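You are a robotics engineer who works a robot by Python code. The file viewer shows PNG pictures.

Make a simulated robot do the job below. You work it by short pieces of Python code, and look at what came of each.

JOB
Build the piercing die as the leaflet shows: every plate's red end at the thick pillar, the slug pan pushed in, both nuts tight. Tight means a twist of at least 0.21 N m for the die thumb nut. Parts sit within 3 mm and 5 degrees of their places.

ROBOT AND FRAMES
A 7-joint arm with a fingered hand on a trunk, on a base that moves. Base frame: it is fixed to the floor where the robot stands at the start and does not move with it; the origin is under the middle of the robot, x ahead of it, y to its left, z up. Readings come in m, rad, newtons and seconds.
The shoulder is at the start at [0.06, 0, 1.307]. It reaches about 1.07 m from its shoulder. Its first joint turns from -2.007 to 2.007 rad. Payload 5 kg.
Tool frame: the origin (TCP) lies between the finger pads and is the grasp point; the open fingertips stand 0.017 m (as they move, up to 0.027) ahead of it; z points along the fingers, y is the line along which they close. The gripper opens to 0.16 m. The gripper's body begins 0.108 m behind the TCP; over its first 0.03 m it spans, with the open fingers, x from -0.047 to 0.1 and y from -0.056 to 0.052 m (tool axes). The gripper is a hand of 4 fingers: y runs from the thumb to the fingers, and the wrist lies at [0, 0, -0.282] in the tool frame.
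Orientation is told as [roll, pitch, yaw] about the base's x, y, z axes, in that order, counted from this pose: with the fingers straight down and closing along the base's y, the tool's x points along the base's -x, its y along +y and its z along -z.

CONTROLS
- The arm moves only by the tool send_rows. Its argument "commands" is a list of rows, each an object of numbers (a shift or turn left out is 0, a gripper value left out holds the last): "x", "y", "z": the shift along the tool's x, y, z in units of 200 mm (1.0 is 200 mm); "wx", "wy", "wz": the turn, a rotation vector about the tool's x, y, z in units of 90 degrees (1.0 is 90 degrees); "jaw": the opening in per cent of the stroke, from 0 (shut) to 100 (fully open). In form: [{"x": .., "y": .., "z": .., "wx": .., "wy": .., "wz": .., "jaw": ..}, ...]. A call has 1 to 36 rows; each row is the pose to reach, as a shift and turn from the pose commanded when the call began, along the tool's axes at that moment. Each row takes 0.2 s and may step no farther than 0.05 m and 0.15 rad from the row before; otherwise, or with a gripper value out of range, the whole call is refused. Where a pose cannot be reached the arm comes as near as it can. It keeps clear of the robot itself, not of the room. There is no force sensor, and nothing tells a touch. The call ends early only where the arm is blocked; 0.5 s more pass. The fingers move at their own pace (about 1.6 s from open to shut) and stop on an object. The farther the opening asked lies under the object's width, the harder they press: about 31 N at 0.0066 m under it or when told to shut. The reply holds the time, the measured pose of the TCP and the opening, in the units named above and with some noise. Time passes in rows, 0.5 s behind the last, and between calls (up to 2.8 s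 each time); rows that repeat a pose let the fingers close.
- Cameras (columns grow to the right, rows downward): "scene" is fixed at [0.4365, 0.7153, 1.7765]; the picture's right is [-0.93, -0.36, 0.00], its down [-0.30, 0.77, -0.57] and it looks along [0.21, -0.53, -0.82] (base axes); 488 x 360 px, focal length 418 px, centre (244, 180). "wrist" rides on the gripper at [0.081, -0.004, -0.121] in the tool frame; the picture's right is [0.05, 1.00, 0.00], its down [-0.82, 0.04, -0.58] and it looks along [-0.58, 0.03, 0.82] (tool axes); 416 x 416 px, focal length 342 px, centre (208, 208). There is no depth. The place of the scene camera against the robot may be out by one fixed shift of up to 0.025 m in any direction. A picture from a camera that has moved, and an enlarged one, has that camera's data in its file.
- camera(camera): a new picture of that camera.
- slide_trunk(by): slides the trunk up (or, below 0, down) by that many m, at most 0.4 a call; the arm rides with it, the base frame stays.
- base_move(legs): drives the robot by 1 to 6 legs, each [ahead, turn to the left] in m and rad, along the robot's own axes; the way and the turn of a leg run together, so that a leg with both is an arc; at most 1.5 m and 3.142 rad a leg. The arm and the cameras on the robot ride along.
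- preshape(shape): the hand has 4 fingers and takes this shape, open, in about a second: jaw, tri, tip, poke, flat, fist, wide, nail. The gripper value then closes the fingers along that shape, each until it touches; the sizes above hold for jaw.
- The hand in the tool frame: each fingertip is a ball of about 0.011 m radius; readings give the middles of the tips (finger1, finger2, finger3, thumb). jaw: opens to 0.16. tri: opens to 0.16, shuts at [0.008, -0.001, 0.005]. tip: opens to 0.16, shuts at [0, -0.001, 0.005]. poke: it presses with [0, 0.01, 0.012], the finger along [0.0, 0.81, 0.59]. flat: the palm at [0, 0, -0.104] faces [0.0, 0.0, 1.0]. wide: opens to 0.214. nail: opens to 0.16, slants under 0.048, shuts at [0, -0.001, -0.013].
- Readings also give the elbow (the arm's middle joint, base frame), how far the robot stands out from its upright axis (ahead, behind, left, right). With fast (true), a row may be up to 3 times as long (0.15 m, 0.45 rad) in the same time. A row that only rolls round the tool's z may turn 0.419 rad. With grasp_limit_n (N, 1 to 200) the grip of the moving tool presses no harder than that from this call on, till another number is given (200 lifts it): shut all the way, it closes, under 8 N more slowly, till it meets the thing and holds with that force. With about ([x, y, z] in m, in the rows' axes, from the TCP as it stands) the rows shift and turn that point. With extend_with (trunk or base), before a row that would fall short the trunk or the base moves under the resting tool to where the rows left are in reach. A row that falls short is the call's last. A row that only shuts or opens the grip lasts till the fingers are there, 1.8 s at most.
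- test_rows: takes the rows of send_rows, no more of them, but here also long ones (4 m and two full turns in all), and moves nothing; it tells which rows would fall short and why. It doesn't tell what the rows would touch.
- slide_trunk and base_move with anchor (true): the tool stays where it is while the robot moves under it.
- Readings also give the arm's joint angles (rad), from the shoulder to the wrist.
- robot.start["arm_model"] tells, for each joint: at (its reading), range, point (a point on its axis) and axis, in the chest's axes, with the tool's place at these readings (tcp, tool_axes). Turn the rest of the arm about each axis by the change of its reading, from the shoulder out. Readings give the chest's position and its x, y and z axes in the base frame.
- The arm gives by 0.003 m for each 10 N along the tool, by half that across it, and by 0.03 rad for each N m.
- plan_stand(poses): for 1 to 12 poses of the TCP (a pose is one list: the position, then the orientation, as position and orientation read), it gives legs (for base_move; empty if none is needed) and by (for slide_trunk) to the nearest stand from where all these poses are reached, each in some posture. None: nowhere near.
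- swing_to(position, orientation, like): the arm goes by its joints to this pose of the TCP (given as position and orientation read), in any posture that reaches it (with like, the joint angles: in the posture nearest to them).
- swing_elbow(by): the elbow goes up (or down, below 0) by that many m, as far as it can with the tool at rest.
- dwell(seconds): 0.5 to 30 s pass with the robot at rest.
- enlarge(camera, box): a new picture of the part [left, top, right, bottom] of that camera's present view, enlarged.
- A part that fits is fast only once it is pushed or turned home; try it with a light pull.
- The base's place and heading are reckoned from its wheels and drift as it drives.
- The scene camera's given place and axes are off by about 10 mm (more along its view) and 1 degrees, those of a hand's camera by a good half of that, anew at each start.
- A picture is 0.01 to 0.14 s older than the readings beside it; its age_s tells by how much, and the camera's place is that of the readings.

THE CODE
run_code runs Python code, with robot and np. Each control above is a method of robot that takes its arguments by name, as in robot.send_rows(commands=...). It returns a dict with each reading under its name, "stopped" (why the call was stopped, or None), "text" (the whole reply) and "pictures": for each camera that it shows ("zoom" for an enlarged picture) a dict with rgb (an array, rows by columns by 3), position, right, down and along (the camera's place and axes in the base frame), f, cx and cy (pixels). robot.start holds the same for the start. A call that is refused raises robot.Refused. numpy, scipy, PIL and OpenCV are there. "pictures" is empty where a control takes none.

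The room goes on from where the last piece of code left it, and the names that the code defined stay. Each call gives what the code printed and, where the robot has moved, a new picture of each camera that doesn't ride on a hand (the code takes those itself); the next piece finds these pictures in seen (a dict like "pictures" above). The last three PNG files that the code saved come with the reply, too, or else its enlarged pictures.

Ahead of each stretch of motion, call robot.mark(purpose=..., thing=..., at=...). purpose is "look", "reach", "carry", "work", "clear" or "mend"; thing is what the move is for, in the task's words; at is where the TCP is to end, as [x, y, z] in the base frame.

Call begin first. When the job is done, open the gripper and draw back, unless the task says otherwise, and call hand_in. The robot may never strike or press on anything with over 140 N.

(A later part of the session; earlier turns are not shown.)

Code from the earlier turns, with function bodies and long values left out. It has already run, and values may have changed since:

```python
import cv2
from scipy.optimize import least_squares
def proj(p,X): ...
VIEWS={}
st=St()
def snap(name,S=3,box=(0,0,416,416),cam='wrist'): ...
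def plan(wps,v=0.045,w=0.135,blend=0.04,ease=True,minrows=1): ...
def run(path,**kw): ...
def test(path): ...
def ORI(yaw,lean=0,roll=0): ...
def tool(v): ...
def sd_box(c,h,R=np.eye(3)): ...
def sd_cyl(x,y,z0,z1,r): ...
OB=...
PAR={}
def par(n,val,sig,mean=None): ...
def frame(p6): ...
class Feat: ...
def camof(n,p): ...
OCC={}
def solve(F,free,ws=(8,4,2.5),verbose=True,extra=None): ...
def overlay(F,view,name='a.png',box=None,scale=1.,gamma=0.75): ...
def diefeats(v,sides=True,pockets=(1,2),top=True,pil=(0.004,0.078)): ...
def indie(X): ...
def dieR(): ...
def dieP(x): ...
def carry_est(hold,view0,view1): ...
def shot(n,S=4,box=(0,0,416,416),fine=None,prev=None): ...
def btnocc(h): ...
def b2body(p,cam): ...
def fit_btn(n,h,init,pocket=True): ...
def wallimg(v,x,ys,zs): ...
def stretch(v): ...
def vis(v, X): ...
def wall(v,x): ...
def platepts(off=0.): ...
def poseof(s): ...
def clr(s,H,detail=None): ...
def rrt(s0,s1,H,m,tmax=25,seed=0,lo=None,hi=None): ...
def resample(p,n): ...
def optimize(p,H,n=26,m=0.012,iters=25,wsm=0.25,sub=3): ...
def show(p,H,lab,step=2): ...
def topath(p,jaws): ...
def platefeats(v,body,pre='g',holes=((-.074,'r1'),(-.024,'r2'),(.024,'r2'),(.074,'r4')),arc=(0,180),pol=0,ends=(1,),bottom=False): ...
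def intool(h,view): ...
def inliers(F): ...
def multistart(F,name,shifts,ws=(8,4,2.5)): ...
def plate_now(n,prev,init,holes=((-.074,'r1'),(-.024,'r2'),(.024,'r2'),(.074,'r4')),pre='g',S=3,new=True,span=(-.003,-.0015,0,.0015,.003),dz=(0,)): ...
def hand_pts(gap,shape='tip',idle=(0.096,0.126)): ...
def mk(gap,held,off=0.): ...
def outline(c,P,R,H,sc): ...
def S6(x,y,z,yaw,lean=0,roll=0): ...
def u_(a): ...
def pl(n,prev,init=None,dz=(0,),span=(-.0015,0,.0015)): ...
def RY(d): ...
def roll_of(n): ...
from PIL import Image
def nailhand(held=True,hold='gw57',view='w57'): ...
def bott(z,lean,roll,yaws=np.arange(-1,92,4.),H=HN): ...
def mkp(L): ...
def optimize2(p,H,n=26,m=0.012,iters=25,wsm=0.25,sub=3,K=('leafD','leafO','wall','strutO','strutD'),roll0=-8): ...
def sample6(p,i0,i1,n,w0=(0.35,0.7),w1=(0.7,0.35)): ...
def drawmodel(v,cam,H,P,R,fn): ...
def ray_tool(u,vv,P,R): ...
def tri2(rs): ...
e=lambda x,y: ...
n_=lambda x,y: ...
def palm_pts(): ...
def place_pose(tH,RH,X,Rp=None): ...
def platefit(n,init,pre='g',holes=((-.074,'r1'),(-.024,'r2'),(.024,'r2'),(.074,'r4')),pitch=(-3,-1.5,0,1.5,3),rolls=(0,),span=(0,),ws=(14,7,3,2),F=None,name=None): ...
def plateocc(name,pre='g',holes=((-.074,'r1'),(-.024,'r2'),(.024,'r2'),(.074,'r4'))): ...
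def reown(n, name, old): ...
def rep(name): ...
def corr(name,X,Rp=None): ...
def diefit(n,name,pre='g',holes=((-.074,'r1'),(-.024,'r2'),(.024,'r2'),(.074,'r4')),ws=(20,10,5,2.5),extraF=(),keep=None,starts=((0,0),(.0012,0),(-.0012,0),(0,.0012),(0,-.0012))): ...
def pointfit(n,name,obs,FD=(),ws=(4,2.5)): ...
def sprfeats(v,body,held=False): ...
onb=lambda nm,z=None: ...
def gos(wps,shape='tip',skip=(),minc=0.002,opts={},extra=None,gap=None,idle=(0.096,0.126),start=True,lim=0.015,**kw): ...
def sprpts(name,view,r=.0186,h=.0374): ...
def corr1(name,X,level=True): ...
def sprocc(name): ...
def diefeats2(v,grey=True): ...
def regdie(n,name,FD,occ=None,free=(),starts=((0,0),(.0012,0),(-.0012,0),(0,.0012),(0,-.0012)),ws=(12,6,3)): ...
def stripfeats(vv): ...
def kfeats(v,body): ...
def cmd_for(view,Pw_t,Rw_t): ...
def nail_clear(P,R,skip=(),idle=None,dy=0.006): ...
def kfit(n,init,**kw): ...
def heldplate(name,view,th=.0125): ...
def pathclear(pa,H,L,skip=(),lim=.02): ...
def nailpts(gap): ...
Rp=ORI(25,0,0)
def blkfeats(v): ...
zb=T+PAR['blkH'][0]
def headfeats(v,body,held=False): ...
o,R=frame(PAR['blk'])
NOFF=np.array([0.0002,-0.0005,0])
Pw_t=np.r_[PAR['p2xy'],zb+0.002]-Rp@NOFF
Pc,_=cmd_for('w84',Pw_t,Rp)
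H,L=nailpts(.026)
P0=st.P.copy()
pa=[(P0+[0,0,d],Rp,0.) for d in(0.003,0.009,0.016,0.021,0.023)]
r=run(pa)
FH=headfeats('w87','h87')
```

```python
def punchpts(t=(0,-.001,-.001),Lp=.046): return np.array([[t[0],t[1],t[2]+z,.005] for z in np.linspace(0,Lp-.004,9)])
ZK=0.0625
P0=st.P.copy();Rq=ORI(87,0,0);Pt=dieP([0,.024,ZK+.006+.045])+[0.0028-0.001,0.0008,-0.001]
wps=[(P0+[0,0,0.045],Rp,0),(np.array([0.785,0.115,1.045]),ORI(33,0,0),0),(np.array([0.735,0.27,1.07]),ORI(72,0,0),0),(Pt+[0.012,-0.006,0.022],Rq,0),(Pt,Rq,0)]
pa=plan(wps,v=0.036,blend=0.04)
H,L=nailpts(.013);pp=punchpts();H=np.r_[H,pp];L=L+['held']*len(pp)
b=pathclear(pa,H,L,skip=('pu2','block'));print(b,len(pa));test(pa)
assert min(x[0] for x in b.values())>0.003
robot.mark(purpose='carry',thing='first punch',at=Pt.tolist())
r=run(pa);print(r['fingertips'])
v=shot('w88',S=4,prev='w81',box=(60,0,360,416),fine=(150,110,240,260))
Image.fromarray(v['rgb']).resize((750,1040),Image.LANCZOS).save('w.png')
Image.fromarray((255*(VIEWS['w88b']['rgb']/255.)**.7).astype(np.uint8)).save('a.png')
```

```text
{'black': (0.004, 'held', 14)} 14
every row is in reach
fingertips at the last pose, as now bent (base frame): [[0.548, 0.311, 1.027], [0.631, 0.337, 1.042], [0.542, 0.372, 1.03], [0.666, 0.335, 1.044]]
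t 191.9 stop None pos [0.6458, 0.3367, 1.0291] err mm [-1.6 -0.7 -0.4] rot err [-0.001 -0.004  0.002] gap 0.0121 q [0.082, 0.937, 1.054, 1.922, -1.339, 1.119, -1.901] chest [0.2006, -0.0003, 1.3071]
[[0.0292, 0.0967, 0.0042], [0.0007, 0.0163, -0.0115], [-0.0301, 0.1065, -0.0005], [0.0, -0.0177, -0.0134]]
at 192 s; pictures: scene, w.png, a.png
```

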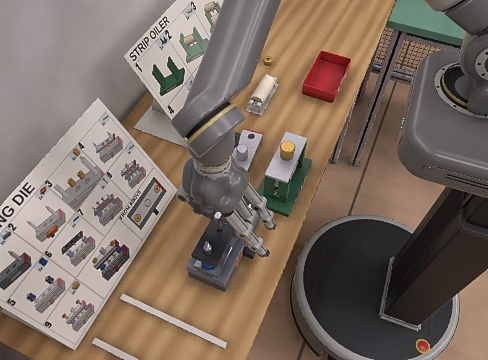

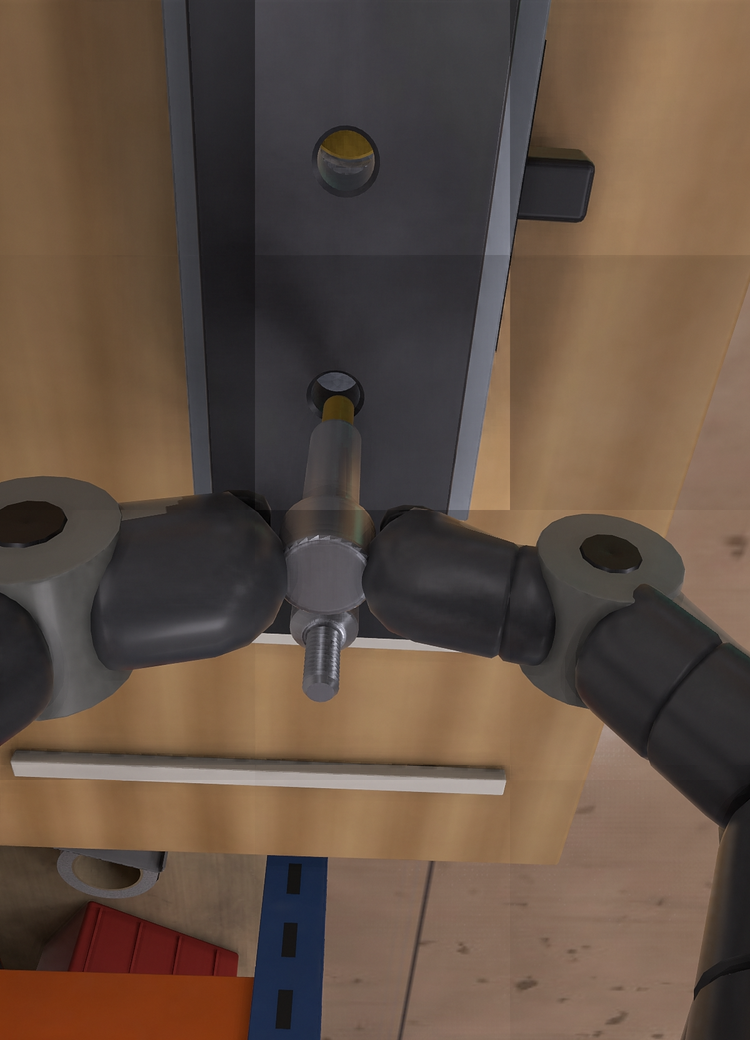

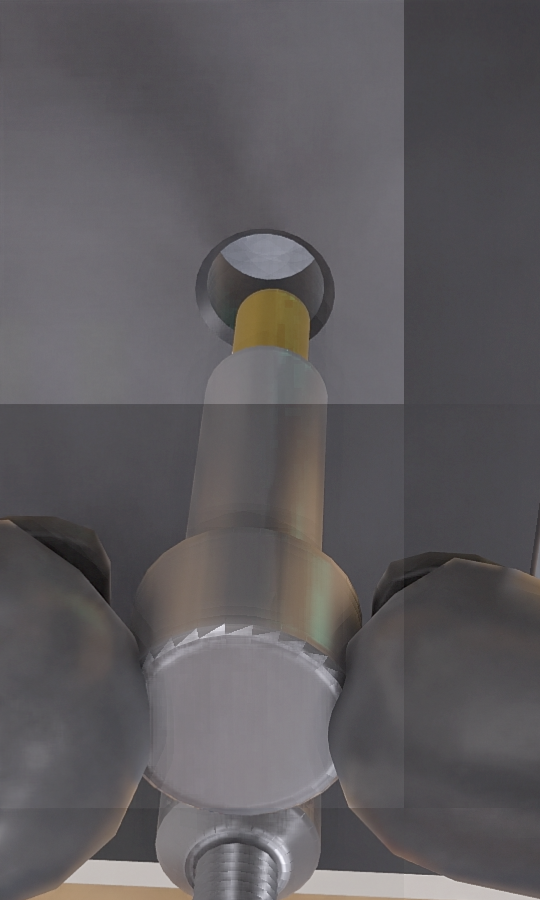

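```python
s=snap('s88',S=6,box=(195,200,245,262),cam='scene')
Image.fromarray((255*(cv2.resize(s['rgb'],None,fx=3,fy=3,interpolation=cv2.INTER_CUBIC)/255.)**.7).astype(np.uint8)).save('b.png')
par('kd',np.r_[dieP([0,0,ZK]),PAR['die'][3:]],[1e-5]*6)
def kfeats_d(v): 
    F=[f for f in kfeats(v,'kd') if not f.name.startswith('plate end')]
    return F
FK=kfeats_d('w88');FD=[f for f in diefeats2('w88',grey=False) if f.name in('stud2','topx-1','topx1')]
P,R=tool(camof('w88',PAR));c_=P+R@[0,-.001,0]
occ={'punch':sd_cyl(c_[0],c_[1],c_[2]-.046,c_[2],.0055),'head':sd_cyl(c_[0],c_[1],c_[2],c_[2]+.012,.0085)}
regdie('w88',None,FK+FD,occ)
par('pS',.005,.0005);par('pL1',.030,.006);par('pT',.0031,.0005);par('pL2',.043,.006)
par('h88',carry_est('h87','w87','w88')*[1,1,1,0,0,0],[.003,.003,.003,.06,.06,1e-4])
def punchfeats(v,body,head=True):
    F=[]
    if head: F=headfeats(v,body);F[0].arc=(135,180);F[1].arc=(0,60)
    for side in(-1,1):
        F.append(Feat(v,body,'s',lambda p,side=side:([0,0],p['pS'][0],-.010,-p['pL1'][0]+.002,side),name='shank',n=40,occ=False))
        F.append(Feat(v,body,'s',lambda p,side=side:([0,0],p['pT'][0],-p['pL1'][0]-.006,-p['pL2'][0]+.001,side),name='ptip',n=20,occ=False))
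    F.append(Feat(v,body,'c',lambda p:([0,0,-p['pL1'][0]],p['pS'][0]),arc=(0,70),name='shank end',n=60,occ=False))
    F.append(Feat(v,body,'c',lambda p:([0,0,-p['pL2'][0]],p['pT'][0]),arc=(0,70),name='tip end',n=60,occ=False))
    return F
FH=punchfeats('w88b','h88');solve(FH[:2],['h88'],ws=(20,10,5,3));solve(FH[:3]+FH[4:5],['h88','pS'],ws=(14,7,3))
overlay(FH+kfeats_d('w88b'),'w88b','a.png');overlay(FK+FD,'w88','w.png',scale=.6)
```

```text
own_w88 [-2.46 -1.08 -0.92  5.5  -2.25  1.05] +- [0.07 0.2  0.14 1.26 0.31 0.3 ]
[('w88', 'plate hole-24', 33, 0.7), ('w88', 'plate hole+24', 25, 0.7), ('w88', 'plate side-1', 20, 1.5), ('w88', 'topx1', 25, 0.9)]
inliers 126
h88 [ 645.24  336.23 1030.37   -9.32   16.01   -0.  ] +- [ 0.08  0.11  0.1  15.11 18.91  0.1 ]
[]
h88 [ 645.25  336.25 1030.37   -4.52   13.25    0.  ] +- [ 0.01  0.1   0.1  13.14  1.43  0.1 ]
pS [5.04] +- [0.02]
[]
at 192 s; pictures: b.png, a.png, w.png
```

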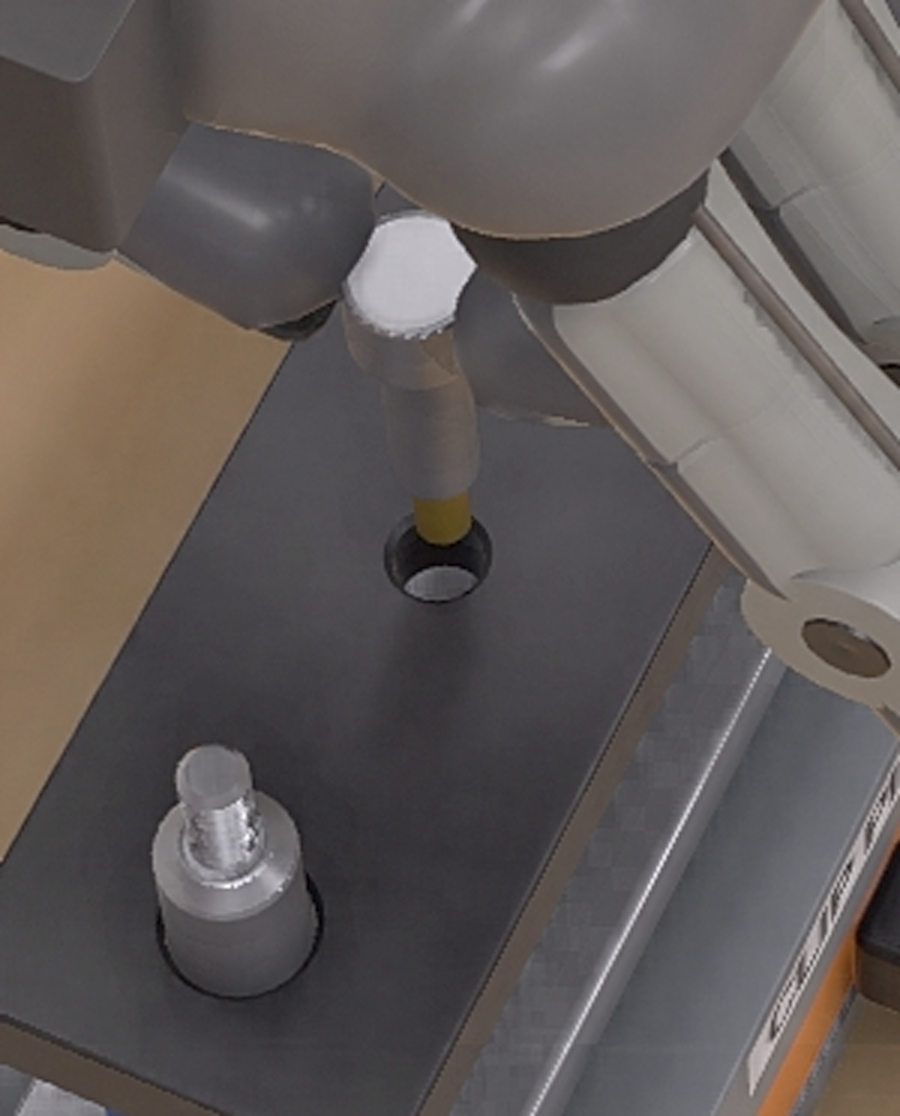

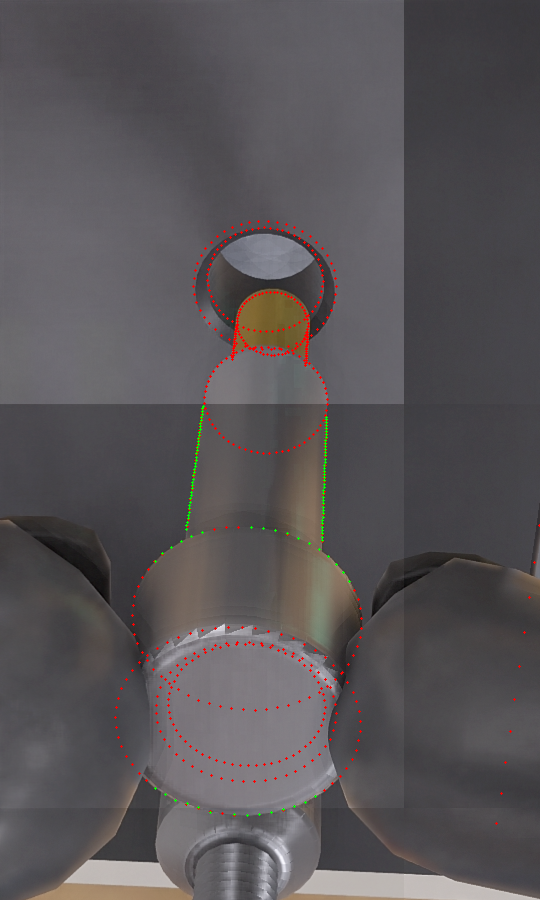

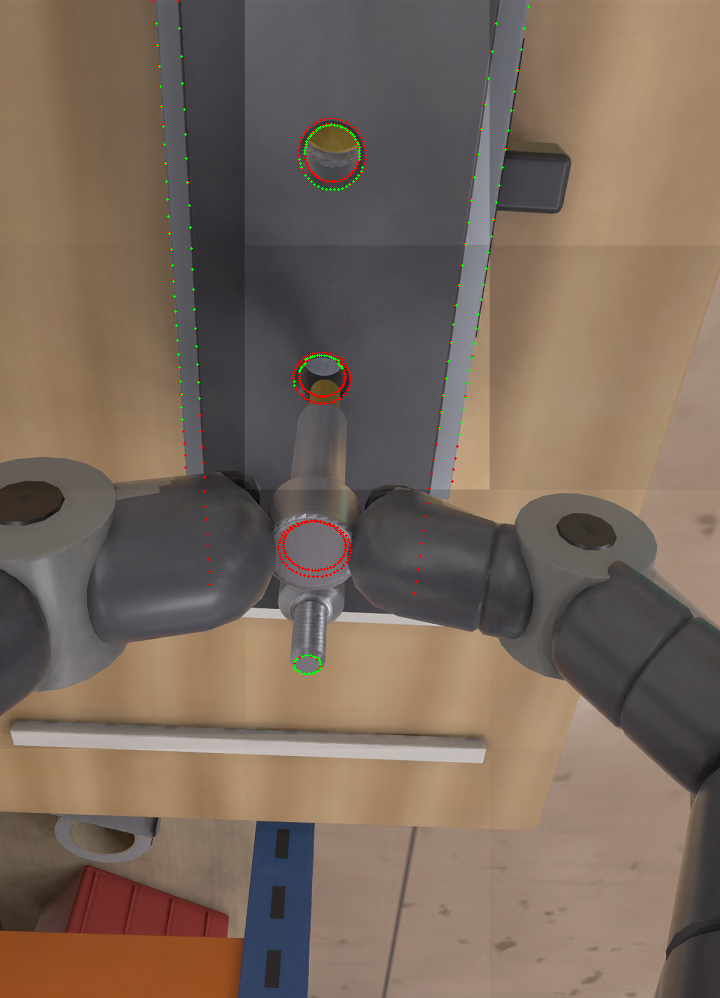

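```python
def holefeats(v,y,body='kd',arc=(0,135)):
    return [Feat(v,body,'c',lambda p:([0,y,0],p['kr2'][0]+p['kch'][0]),arc=arc,name='plate cham',n=80,occ=False,thr=1.),
            Feat(v,body,'c',lambda p:([0,y,-p['kch'][0]],p['kr2'][0]),arc=(0,100) if arc[0]==0 else arc,name='plate hole',n=80,occ=False,thr=1.)]
par('kd88',PAR['kd']+[0,0.0007,0,0,0,0],[.001,.001,.0003,1e-4,1e-4,.003])
FHo=holefeats('w88b',.024,'kd88')+holefeats('w88',-.024,'kd88',arc=(0,180))
solve(FHo,['kd88'],ws=(5,3,2));print(indie(PAR['kd88'][:3])*1000)
# scene camera, registered locally
VIEWS['s88']['shot']='s88';par('own_s88',np.zeros(6),np.r_[[.003]*3,[1e-5]*3]);OCC['s88']={}
cs=camof('s88',PAR);o,R=frame(PAR['kd88']);print(proj(cs,np.array([o+R@[0,.024,0],dieP([0,.074,.1028])]))*3)
ex=lambda p:(proj(camof('s88',p),o+R@[0,.024,0])-np.array([438,556])/3)*3
s_=least_squares(lambda x:np.r_[ex(dict(PAR,own_s88=np.r_[x,0,0,0])),x/.01],np.zeros(3),x_scale=.001);par('own_s88',np.r_[s_.x,0,0,0],np.r_[[.001]*3,[1e-5]*3])
FSc=holefeats('s88',.024,'kd88',arc=(0,130))[:1]+[f for f in diefeats('s88',pockets=(),pil=(0.066,0.080),sides=False,top=False) if f.name in('stud2',)]
for f in FSc: f.occ=False
solve(FSc,['own_s88'],ws=(3,2))
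FPs=punchfeats('s88','h88',head=False)
for f in FPs: f.thr=1.
solve(FH+FPs,['h88','pS','pT','pL1','pL2'],ws=(5,3,2))
def punchrep(name,kd,y):
    o,R=frame(PAR[name]);ok,Rk_=frame(PAR[kd])
    for z in(0,PAR['pL1'][0],PAR['pL2'][0]): print('axis at',round(z*1000),(Rk_.T@(o+R@[0,0,-z]-ok)-[0,y,0])*1000)
punchrep('h88','kd88',.024)
overlay(FH+FHo,'w88b','a.png',box=(120,200,420,700),scale=2);overlay(FPs+FSc,'s88','b.png',box=(30,50,200,340),scale=4)
```

```text
kd88 [644.28 312.76 980.25  -0.04  -0.16 -53.65] +- [0.02 0.04 0.1  0.1  0.1  0.71]
[('w88b', 'plate cham', 59, 1.7), ('w88', 'plate hole', 45, 1.3)]
[-0.0409  0.157  63.3025]
[[436.5687 563.6881]
 [211.3766 772.1177]]
own_s88 [ 0.09  0.06 -0.36  0.   -0.   -0.  ] +- [0.24 0.38 0.87 0.01 0.01 0.01]
[('s88', 'plate cham', 58, 1.5)]
h88 [ 645.25  336.13 1030.46  -14.79   14.7     0.  ] +- [0.01 0.05 0.07 1.81 0.34 0.1 ]
pS [5.02] +- [0.01]
pT [3.21] +- [0.01]
pL1 [29.7] +- [0.08]
pL2 [42.53] +- [0.13]
[('s88', 'tip end', 23, 1.7)]
axis at 0 [-0.2782 -0.6164 50.2077]
axis at 30 [-0.6955 -1.0773 20.5144]
axis at 43 [-0.8757 -1.2764  7.6905]
at 192 s; pictures: a.png, b.png
```

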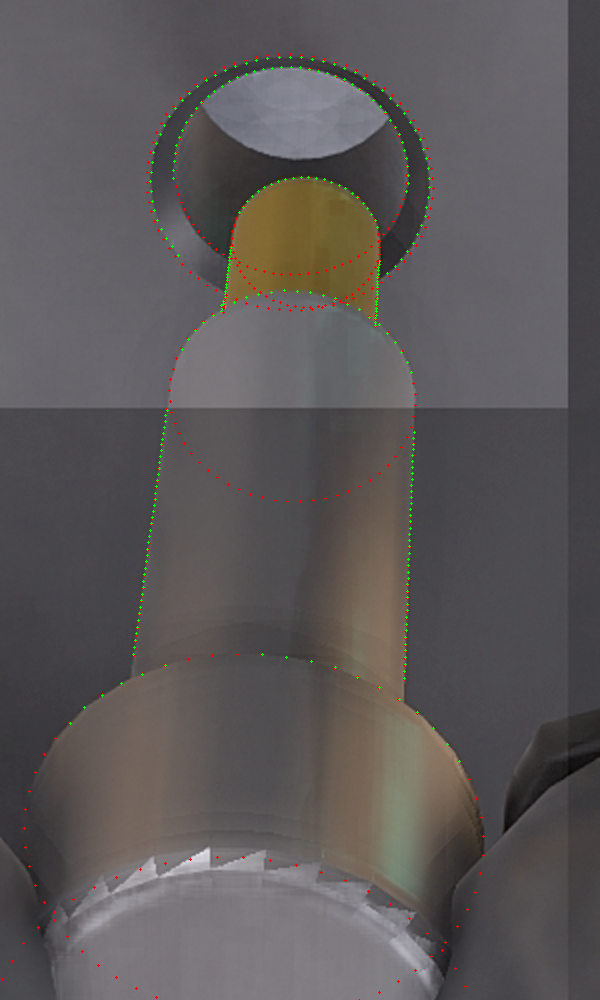

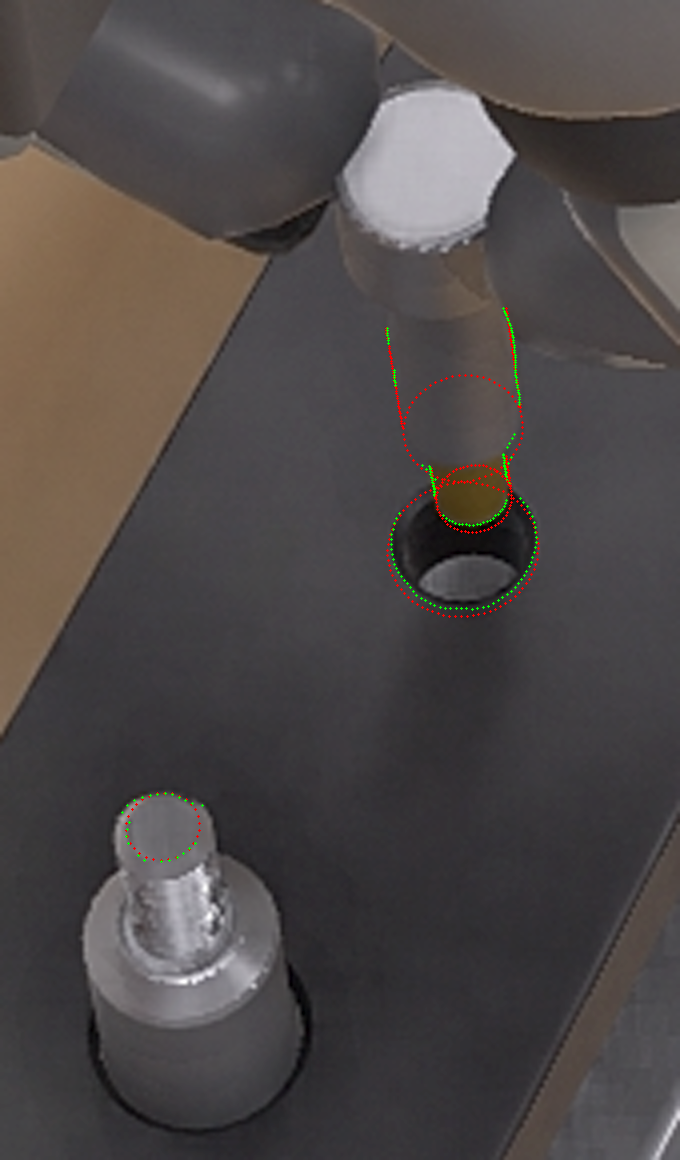

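```python
def corrp(name,kd,y,z):
    ok,Rk_=frame(PAR[kd]);return corr1(name,indie(ok+Rk_@[0,y,z]))
pa=[(*corrp('h88','kd88',.024,z),0.) for z in(0.047,0.041,0.035,0.0325,0.032)]
robot.mark(purpose='carry',thing='first punch',at=pa[-1][0].tolist())
run(pa)
def punchlook(n,prev,y,hprev,kdprev):
    v=shot(n,S=6,prev=prev,box=(150,20,245,262));OCC[n]={}
    par('kd'+n,PAR[kdprev].copy(),[.002,.002,.0015,1e-4,1e-4,.003])
    FHo=holefeats(n,y,'kd'+n,arc=(0,100))+(holefeats(n,-.024,'kd'+n,arc=(0,180)) if y>0 else [])
    k=multistart(FHo,'kd'+n,[[a,b,0] for a in(-.001,0,.001) for b in(-.001,0,.001)],ws=(8,4,2))
    par('h'+n,carry_est(hprev,prev,n),[.002,.002,.002,.02,.02,1e-4]);FH=punchfeats(n,'h'+n)
    FH=[f for f in FH if f.name not in('ptip','tip end')];solve(FH,['h'+n],ws=(10,5,3,2))
    print(k,intool('h'+n,n)[0]*1000);punchrep('h'+n,'kd'+n,y);return FH+FHo
F=punchlook('w89','w88',.024,'h88','kd88');overlay(F,'w89','a.png',scale=.9)
```

```text
t 193.0 stop None pos [0.6465, 0.3372, 1.0124] err mm [-1.2 -0.8  1.1] rot err [0.005 0.003 0.001] gap 0.0121 q [0.079, 0.956, 1.033, 1.936, -1.367, 1.066, -1.859] chest [0.2006, -0.0001, 1.3071]
hw89 [ 645.44  336.53 1014.42    3.23    8.76    2.53] +- [0.01 0.05 0.07 0.79 0.6  0.1 ]
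[]
81 [-0.3914 -1.2323 -1.4199]
axis at 0 [ 0.0686  0.1955 32.4783]
axis at 30 [-0.201   0.2785  2.7799]
axis at 43 [ -0.3174   0.3143 -10.0463]
at 193 s; pictures: scene, a.png
```

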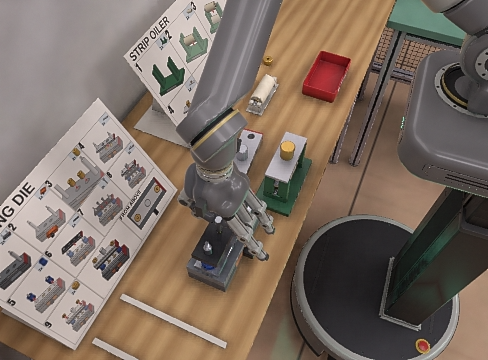

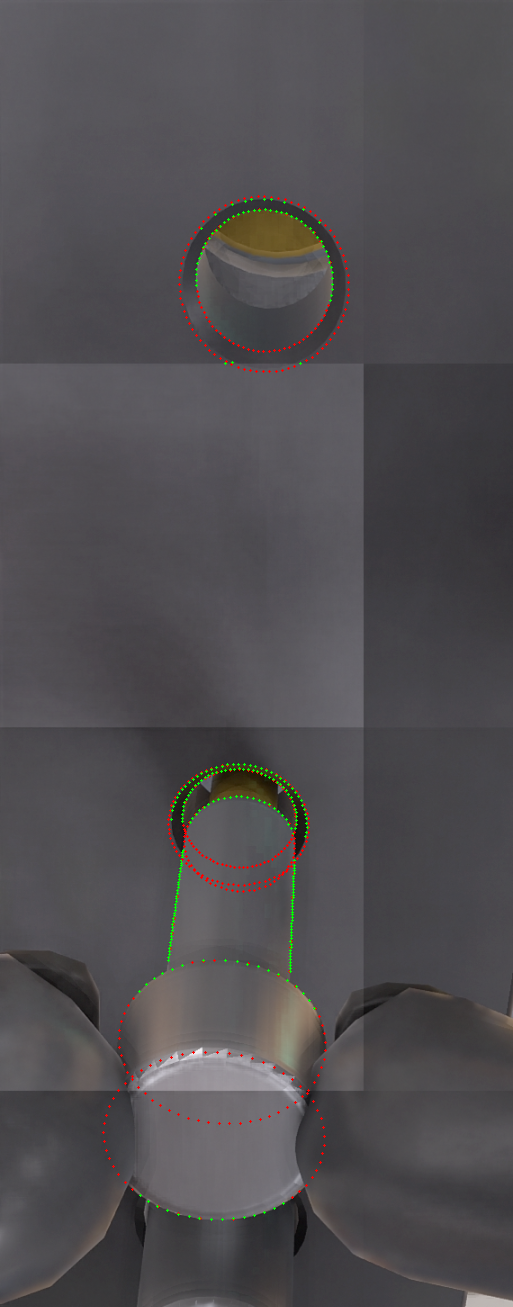

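```python
P0=st.P.copy()+[0.0001,-0.0002,0]
pa=[(P0-[0,0,d],st.R,0.) for d in(0.003,0.007,0.013,0.020,0.026,0.030,0.032)]
robot.mark(purpose='carry',thing='first punch',at=pa[-1][0].tolist())
run(pa)
v=shot('w90',S=5,prev='w89',box=(120,30,290,280));OCC['w90']={}
par('hw90',carry_est('hw89','w89','w90'),[.002,.002,.002,.02,.02,1e-4]);FH=punchfeats('w90','hw90')[:2];solve(FH,['hw90'],ws=(10,5,3,2))
par('kdw90',PAR['kdw89'].copy(),[.002,.002,.0015,1e-4,1e-4,.003]);FHo=holefeats('w90',-.024,'kdw90',arc=(0,180))+[f for f in kfeats('w90','kdw90') if 'side' in f.name];solve(FHo,['kdw90'],ws=(14,7,3))
print(intool('hw90','w90')[0]*1000);punchrep('hw90','kdw90',.024)
overlay(FH+FHo,'w90','a.png',scale=.9)
```

```text
t 194.7 stop None pos [0.6486, 0.3378, 0.9805] err mm [0.8 0.  1.2] rot err [0.005 0.003 0.001] gap 0.0121 q [0.051, 1.011, 0.986, 1.927, -1.417, 1.026, -1.81] chest [0.2006, -0.0, 1.3063]
hw90 [646.32 338.82 981.32  16.73  15.23   1.63] +- [ 0.06  0.09  0.08 12.22 14.11  0.1 ]
[]
kdw90 [644.43 313.17 979.84  -0.04  -0.16 -51.22] +- [0.01 0.02 0.05 0.1  0.1  0.43]
[('w90', 'plate cham', 18, 1.4), ('w90', 'plate hole', 31, 0.9)]
[-0.4796 -1.1078 -1.3951]
axis at 0 [0.5771 1.7078 1.489 ]
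axis at 30 [  0.0948   2.1815 -28.203 ]
axis at 43 [ -0.1134   2.386  -41.0265]
at 195 s; pictures: scene, a.png
```

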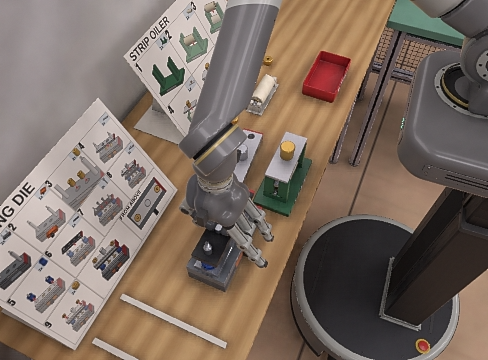

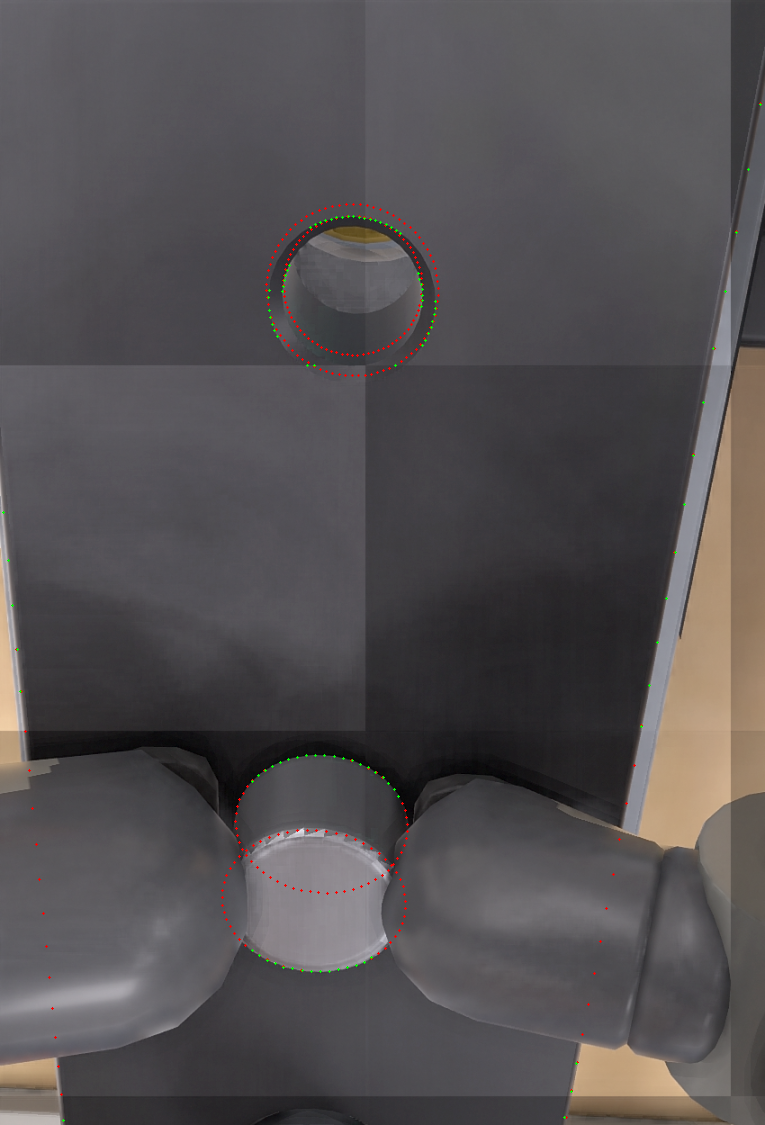

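```python
c=dieP([0,.024,ZK]);OB['pu2']=sd_cyl(c[0],c[1],c[2],c[2]+.012,.008)
P0=st.P.copy();R0_=st.R.copy();st_bak=(st.P.copy(),st.R.copy(),st.jaw)
Pc1=Pc+np.r_[PAR['p1xy']-PAR['p2xy'],0]+[0.0003,0.0003,0];print(Pc1)
rel=[(P0.copy(),R0_,16.)];st.jaw=16.
pa=plan([(P0+[0,0,0.025],R0_,17),(P0+[0.014,-0.004,0.072],ORI(84,0,0),17),(np.array([0.74,0.20,1.06]),ORI(55,0,0),17),(Pc1+[-0.004,0.016,0.10],ORI(28,0,0),17),(Pc1+[0,0,0.05],Rp,17),(Pc1+[0,0,0.025],Rp,17)],v=0.04,blend=0.04)
st.P,st.R,st.jaw=st_bak;pa=rel+pa
H,L=nailpts(.027);b=pathclear(pa,H,L,skip=('black','pu2'));print(b,len(pa));test(pa)
print(pathclear([(Pc1+[.0025,0,0],Rp,0)],H,L,skip=tuple(k for k in OB if k not in('top','shank','leafO','nutB'))))
assert min(x[0] for x in b.values())>0.006
robot.mark(purpose='reach',thing='second punch',at=Pc1.tolist())
run(pa);print(st.r['fingertips'])
v=shot('w91',S=5,prev='w85',box=(90,70,310,270));OCC['w91']={}
par('h91',np.r_[PAR['p1xy'],zb,0,0,0],[.004,.004,.001,1e-4,1e-4,1e-4]);FH=headfeats('w91','h91');solve(FH,['h91'],ws=(25,12,6,3))
print('head foot in tool',intool('h91','w91')[0]*1000)
overlay(FH,'w91','w.png',scale=.8)
r=robot.enlarge(camera='scene',box=[170,185,280,295])
Image.fromarray(r['pictures']['zoom']['rgb']).resize((976,720),Image.LANCZOS).save('s.png')
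```

```text
[0.7906 0.0306 0.9072]
{'pu1': (0.0131, 'th', 15)} 15
every row is in reach
fingertips at the last pose, as now bent (base frame): [[0.722, 0.105, 0.929], [0.784, 0.044, 0.945], [0.772, 0.139, 0.934], [0.798, 0.013, 0.947]]
{'top': (0.0086, 'f1', 1), 'shank': (0.0132, 'f1k', 1)}
t 199.2 stop None pos [0.7915, 0.0298, 0.9328] err mm [ 0.9 -0.8  0.6] rot err [ 0.004 -0.    -0.   ] gap 0.027 q [0.559, 1.037, 0.796, 1.824, -1.3, 0.906, -1.422] chest [0.2001, 0.0002, 1.307]
[[0.0298, 0.1246, -0.0136], [0.0004, 0.0243, -0.0118], [-0.0298, 0.1249, -0.0158], [-0.0007, -0.0265, -0.0142]]
h91 [790.15  28.99 908.27   0.     0.     0.  ] +- [0.08 0.04 0.15 0.1  0.1  0.1 ]
[]
head foot in tool [ 2.0438  0.2375 25.7538]
at 199 s; pictures: scene, w.png, s.png
```

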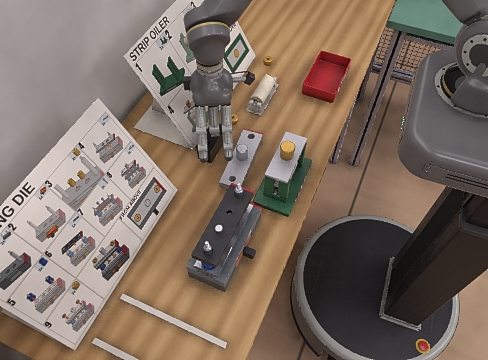

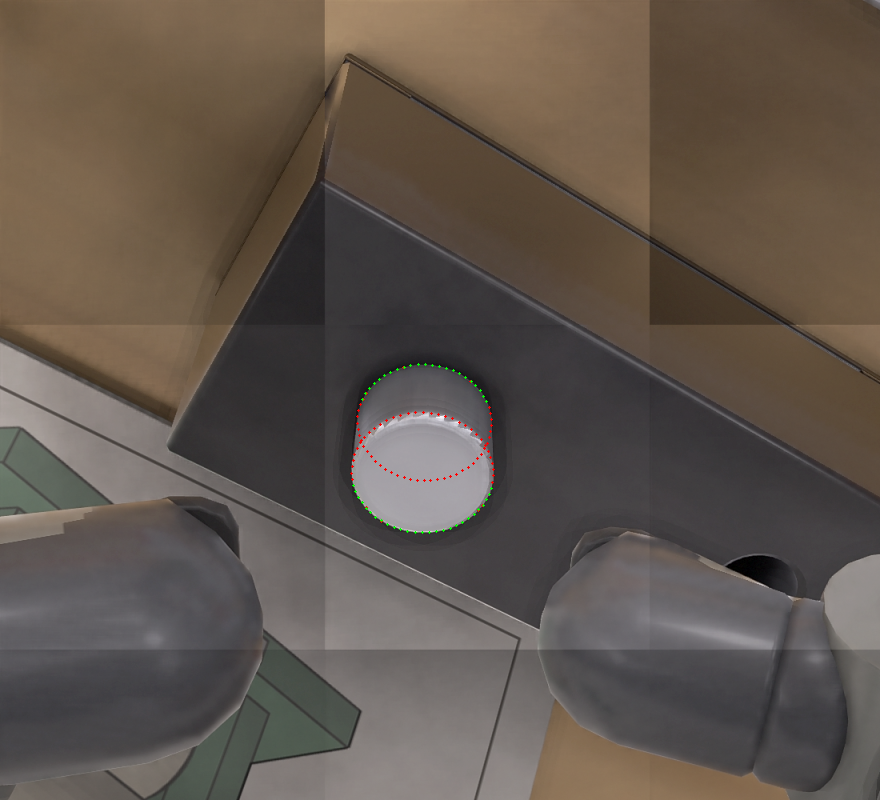

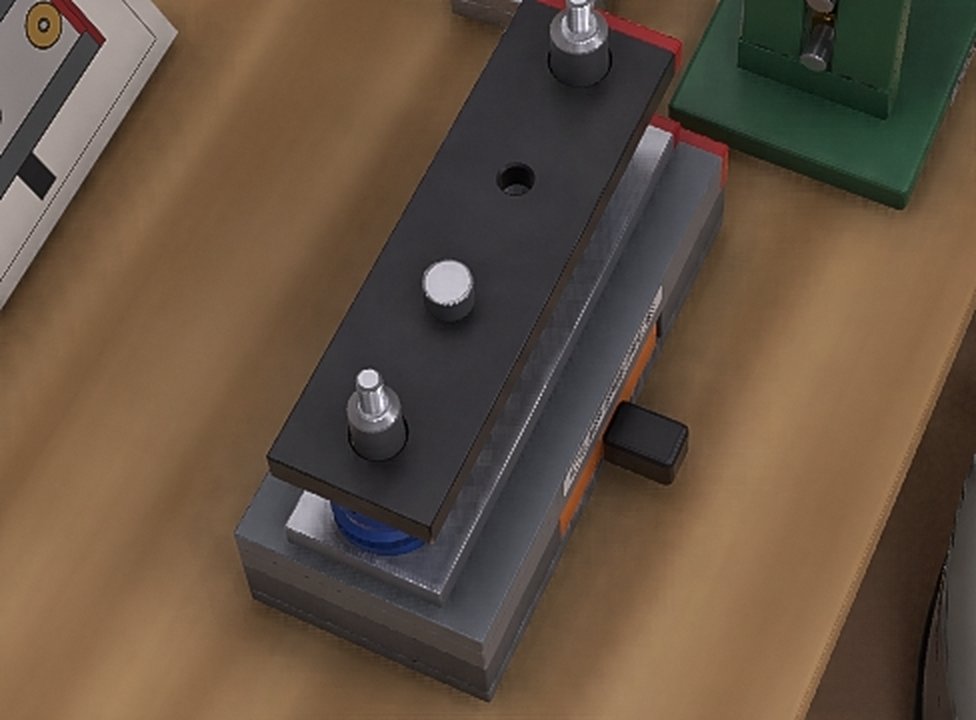

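```python
Pg=st.P+Rp@[0.001,0.0007,0];Pg[2]=0.9054
pa=[(np.r_[Pg[:2],Pg[2]+d],Rp,j) for d,j in((0.018,17.),(0.009,16.),(0.003,15.),(0.0005,14.),(0,14.))]
robot.mark(purpose='reach',thing='second punch',at=Pg.tolist())
run(pa)
v=shot('w92',S=5,prev='w91',box=(100,130,290,300));OCC['w92']={}
par('h92',PAR['h91'].copy(),[.004,.004,.002,1e-4,1e-4,1e-4]);FH=headfeats('w92','h92');solve(FH,['h92'],ws=(25,12,6,3))
t_=intool('h92','w92')[0];print('head foot in tool',t_*1000)
if abs(t_[0])<0.0012 and abs(t_[1]+.0007)<0.0016:
    r=run([(st.P,Rp,0.)],grasp_limit_n=8);print(r['fingertips'])
    P0=st.P.copy();pa=[(P0+[0,0,d],Rp,0.) for d in(0.003,0.009,0.016,0.021,0.023)]
    robot.mark(purpose='carry',thing='second punch',at=pa[-1][0].tolist())
    r=run(pa);print(r['fingertips'])
    v=shot('w93',S=5,prev='w92',box=(100,110,290,280));OCC['w93']={}
    par('h93',carry_est('h92','w92','w93'),[.004,.004,.003,.05,.05,1e-4]);FH=headfeats('w93','h93');FH[0].arc=(135,180);FH[1].arc=(0,55);solve(FH,['h93'],ws=(25,12,6,3))
    print('head foot in tool',intool('h93','w93')[0]*1000);overlay(FH,'w93','w.png')
else: overlay(FH,'w92','w.png')
```

```text
t 200.7 stop None pos [0.7889, 0.0301, 0.9063] err mm [-0.5 -0.7  0.9] rot err [ 0.003 -0.001 -0.   ] gap 0.0209 q [0.534, 1.077, 0.756, 1.815, -1.328, 0.862, -1.381] chest [0.1999, 0.0004, 1.3071]
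h92 [792.05  27.72 908.68   0.     0.     0.  ] +- [0.08 0.04 0.11 0.1  0.1  0.1 ]
[]
head foot in tool [-0.3412 -1.7353 -1.2086]
t 201.4 stop None pos [0.7889, 0.0303, 0.9065] err mm [-0.5 -0.5  1.1] rot err [ 0.001 -0.     0.003] gap 0.0133 q [0.534, 1.077, 0.756, 1.813, -1.328, 0.862, -1.381] chest [0.1997, 0.0004, 1.3071]
[[0.0298, 0.1247, -0.0158], [0.0002, 0.0168, -0.0122], [-0.0295, 0.1211, -0.0117], [0.0006, -0.02, -0.0143]]
t 202.7 stop None pos [0.7899, 0.0295, 0.9292] err mm [ 0.5 -1.3  0.8] rot err [ 0.001 -0.     0.003] gap 0.0114 q [0.552, 1.037, 0.782, 1.827, -1.295, 0.89, -1.415] chest [0.2, 0.0004, 1.307]
[[0.0305, 0.0966, 0.0035], [0.0, 0.0145, -0.0118], [-0.0299, 0.1025, 0.0024], [-0.0004, -0.0188, -0.0136]]
h93 [791.53  27.06 932.86  16.22  12.89   0.32] +- [ 0.16  0.1   0.13 25.21 22.28  0.1 ]
[]
head foot in tool [-0.2502 -1.89   -1.4863]
at 203 s; pictures: scene, w.png
```

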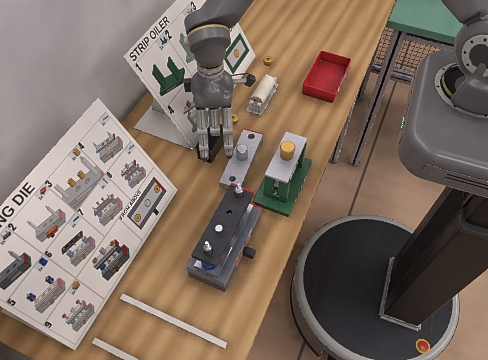

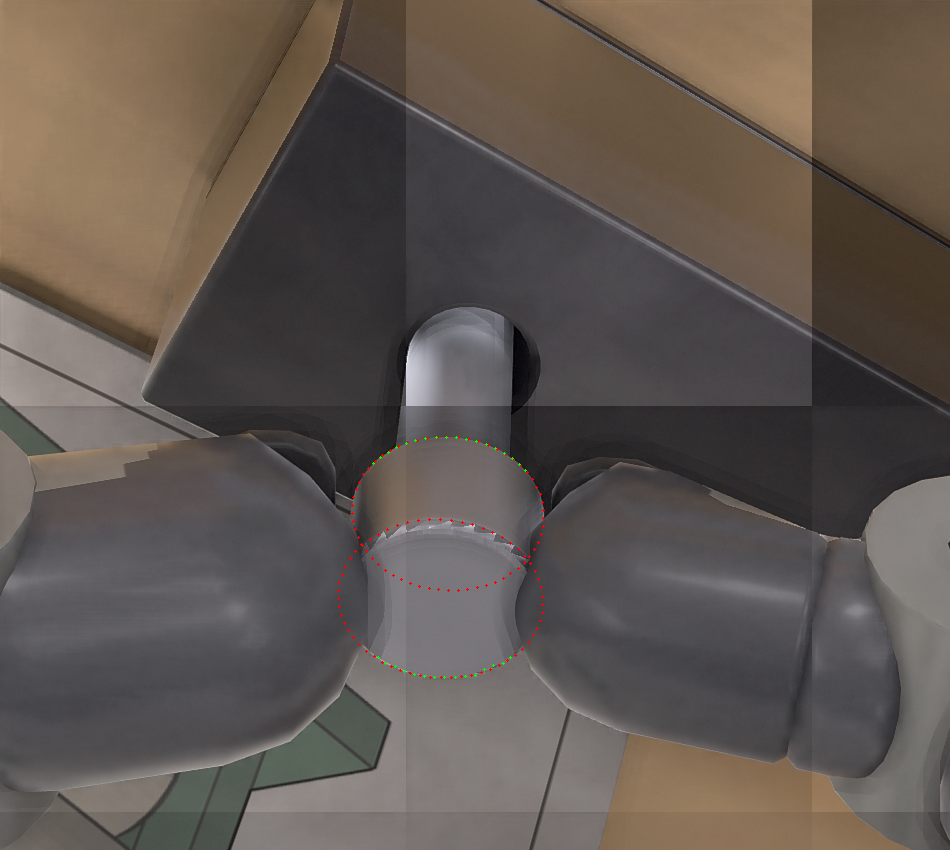

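```python
P0=st.P.copy();Pt=dieP([0,-.024,ZK+.006+.0425])+[0.0022,0.0014,-0.001]
wps=[(P0+[0,0,0.04],Rp,0),(np.array([0.787,0.065,1.04]),ORI(31,0,0),0),(np.array([0.74,0.225,1.072]),ORI(70,0,0),0),(Pt+[0.014,-0.004,0.026],Rq,0),(Pt,Rq,0)]
pa=plan(wps,v=0.036,blend=0.04)
H,L=nailpts(.013);pp=punchpts(Lp=.0425);H=np.r_[H,pp];L=L+['held']*len(pp)
b=pathclear(pa,H,L,skip=('pu1','block'));print(b,len(pa));test(pa)
assert min(x[0] for x in b.values())>0.003
robot.mark(purpose='carry',thing='second punch',at=Pt.tolist())
r=run(pa);print(r['fingertips'])
v=shot('w94',S=4,prev='w88',box=(60,0,360,416),fine=(150,110,240,260))
s=snap('s94',S=6,box=(200,185,250,262),cam='scene');s['shot']='s94';par('own_s94',PAR['own_s88']+[0,0,.0008,0,0,0],np.r_[[.001]*3,[1e-5]*3]);OCC['s94']={};OCC['w94']={}
par('kd94',PAR['kd88'].copy(),[.002,.002,.001,1e-4,1e-4,.003])
FHo=holefeats('w94b',-.024,'kd94')+[f for f in kfeats('w94','kd94') if 'side' in f.name]
print(multistart(FHo,'kd94',[[a,b,0] for a in(-.001,0,.001) for b in(-.0014,-.0007,0,.0007,.0014)],ws=(8,4,2)),indie(PAR['kd94'][:3])*1000)
par('h94',carry_est('h93','w93','w94')*[1,1,1,0,0,0],[.003,.003,.003,.06,.06,1e-4])
FH=punchfeats('w94b','h94');solve(FH[:2],['h94'],ws=(20,10,5,3));solve(FH[:3]+FH[4:5],['h94'],ws=(14,7,3));solve(FH,['h94'],ws=(10,5,3,2))
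punchrep('h94','kd94',-.024)
overlay(FH+FHo,'w94b','a.png');overlay(punchfeats('s94','h94',head=False)+holefeats('s94',-.024,'kd94'),'s94','b.png',scale=2.5)
```

```text
{'black': (0.005, 'held', 14)} 14
every row is in reach
fingertips at the last pose, as now bent (base frame): [[0.547, 0.264, 1.025], [0.63, 0.29, 1.04], [0.544, 0.324, 1.026], [0.664, 0.288, 1.042]]
t 206.0 stop None pos [0.6457, 0.2896, 1.0262] err mm [ 0.5 -0.4 -0.8] rot err [ 0.006  0.002 -0.005] gap 0.0114 q [0.206, 0.906, 1.075, 2.021, -1.34, 1.07, -1.911] chest [0.2006, -0.0005, 1.3072]
[[0.0305, 0.0966, 0.0035], [0.0, 0.0145, -0.0118], [-0.0299, 0.1025, 0.0024], [0.0001, -0.0187, -0.0155]]
84 [ 1.0919 -0.7765 63.4831]
h94 [ 646.06  288.43 1027.63   -0.31   -3.61    0.  ] +- [ 0.07  0.1   0.09 14.95 17.99  0.1 ]
[]
h94 [ 646.06  288.34 1027.66  -13.9    -1.92   -0.  ] +- [0.01 0.07 0.09 6.19 0.93 0.1 ]
[]
h94 [ 646.07  288.33 1027.65  -17.2    -0.68   -0.  ] +- [0.01 0.05 0.07 0.57 0.35 0.1 ]
[]
axis at 0 [ 1.9544  0.6333 47.2099]
axis at 30 [ 1.9969  0.1252 17.5145]
axis at 43 [ 2.0152 -0.0942  4.6897]
at 206 s; pictures: scene, a.png, b.png
```

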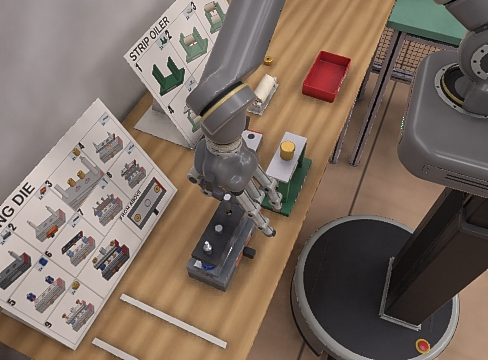

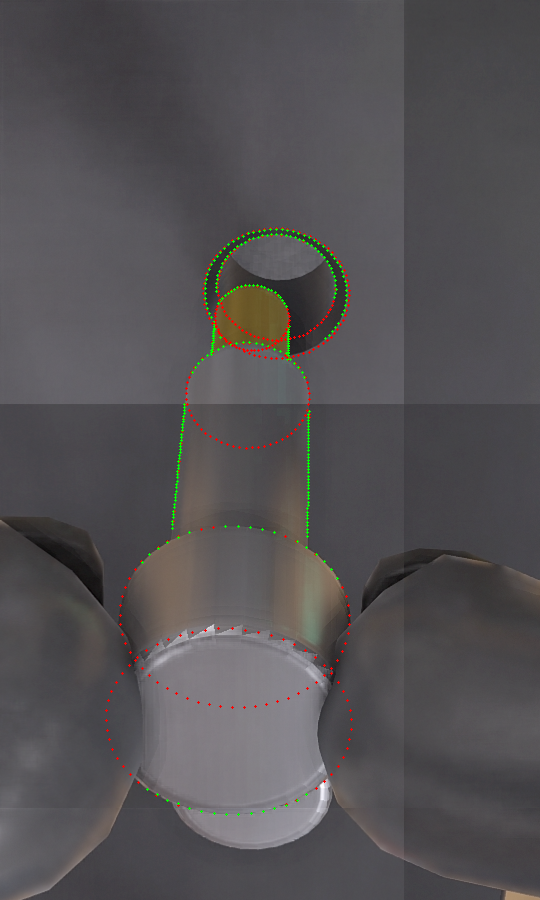

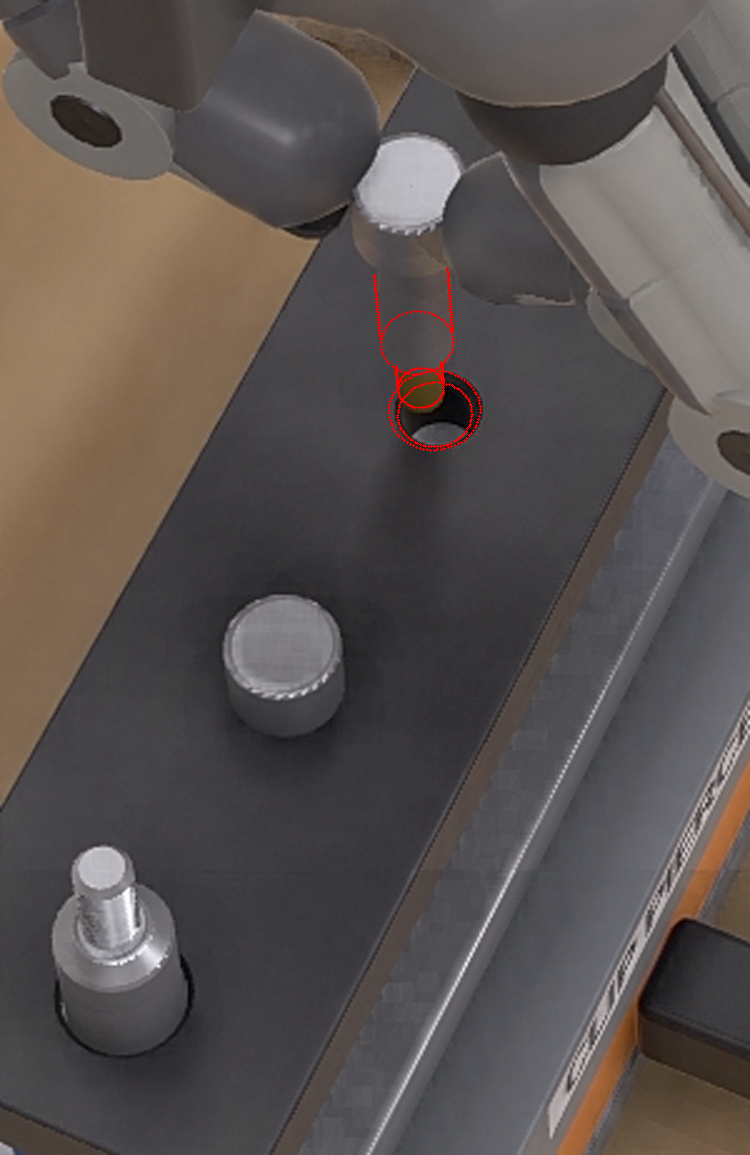

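```python
pa=[(*corrp('h94','kd94',-.024,z),0.) for z in(0.046,0.041,0.035,0.0325,0.032)]
pa=[(p+[0.0004,0,0],R_,j) for p,R_,j in pa]
robot.mark(purpose='carry',thing='second punch',at=pa[-1][0].tolist())
run(pa)
F=punchlook('w95','w94',-.024,'h94','kd94');overlay(F,'w95','a.png',box=(100,750,470,1420),scale=1.3)
```

```text
t 207.4 stop None pos [0.6439, 0.2894, 1.0111] err mm [ 0.2 -0.1 -0.7] rot err [-0.    -0.002  0.005] gap 0.0114 q [0.197, 0.925, 1.051, 2.035, -1.368, 1.028, -1.878] chest [0.2005, -0.0004, 1.3072]
hw95 [ 644.1   289.9  1013.09   -4.53   -7.14    7.67] +- [0.01 0.05 0.07 0.77 0.63 0.1 ]
[]
29 [-0.4115 -2.077  -1.3284]
axis at 0 [-0.9718  0.2213 32.6912]
axis at 30 [-0.7571  0.0999  2.9925]
axis at 43 [-0.6645  0.0474 -9.8338]
at 207 s; pictures: scene, a.png
```

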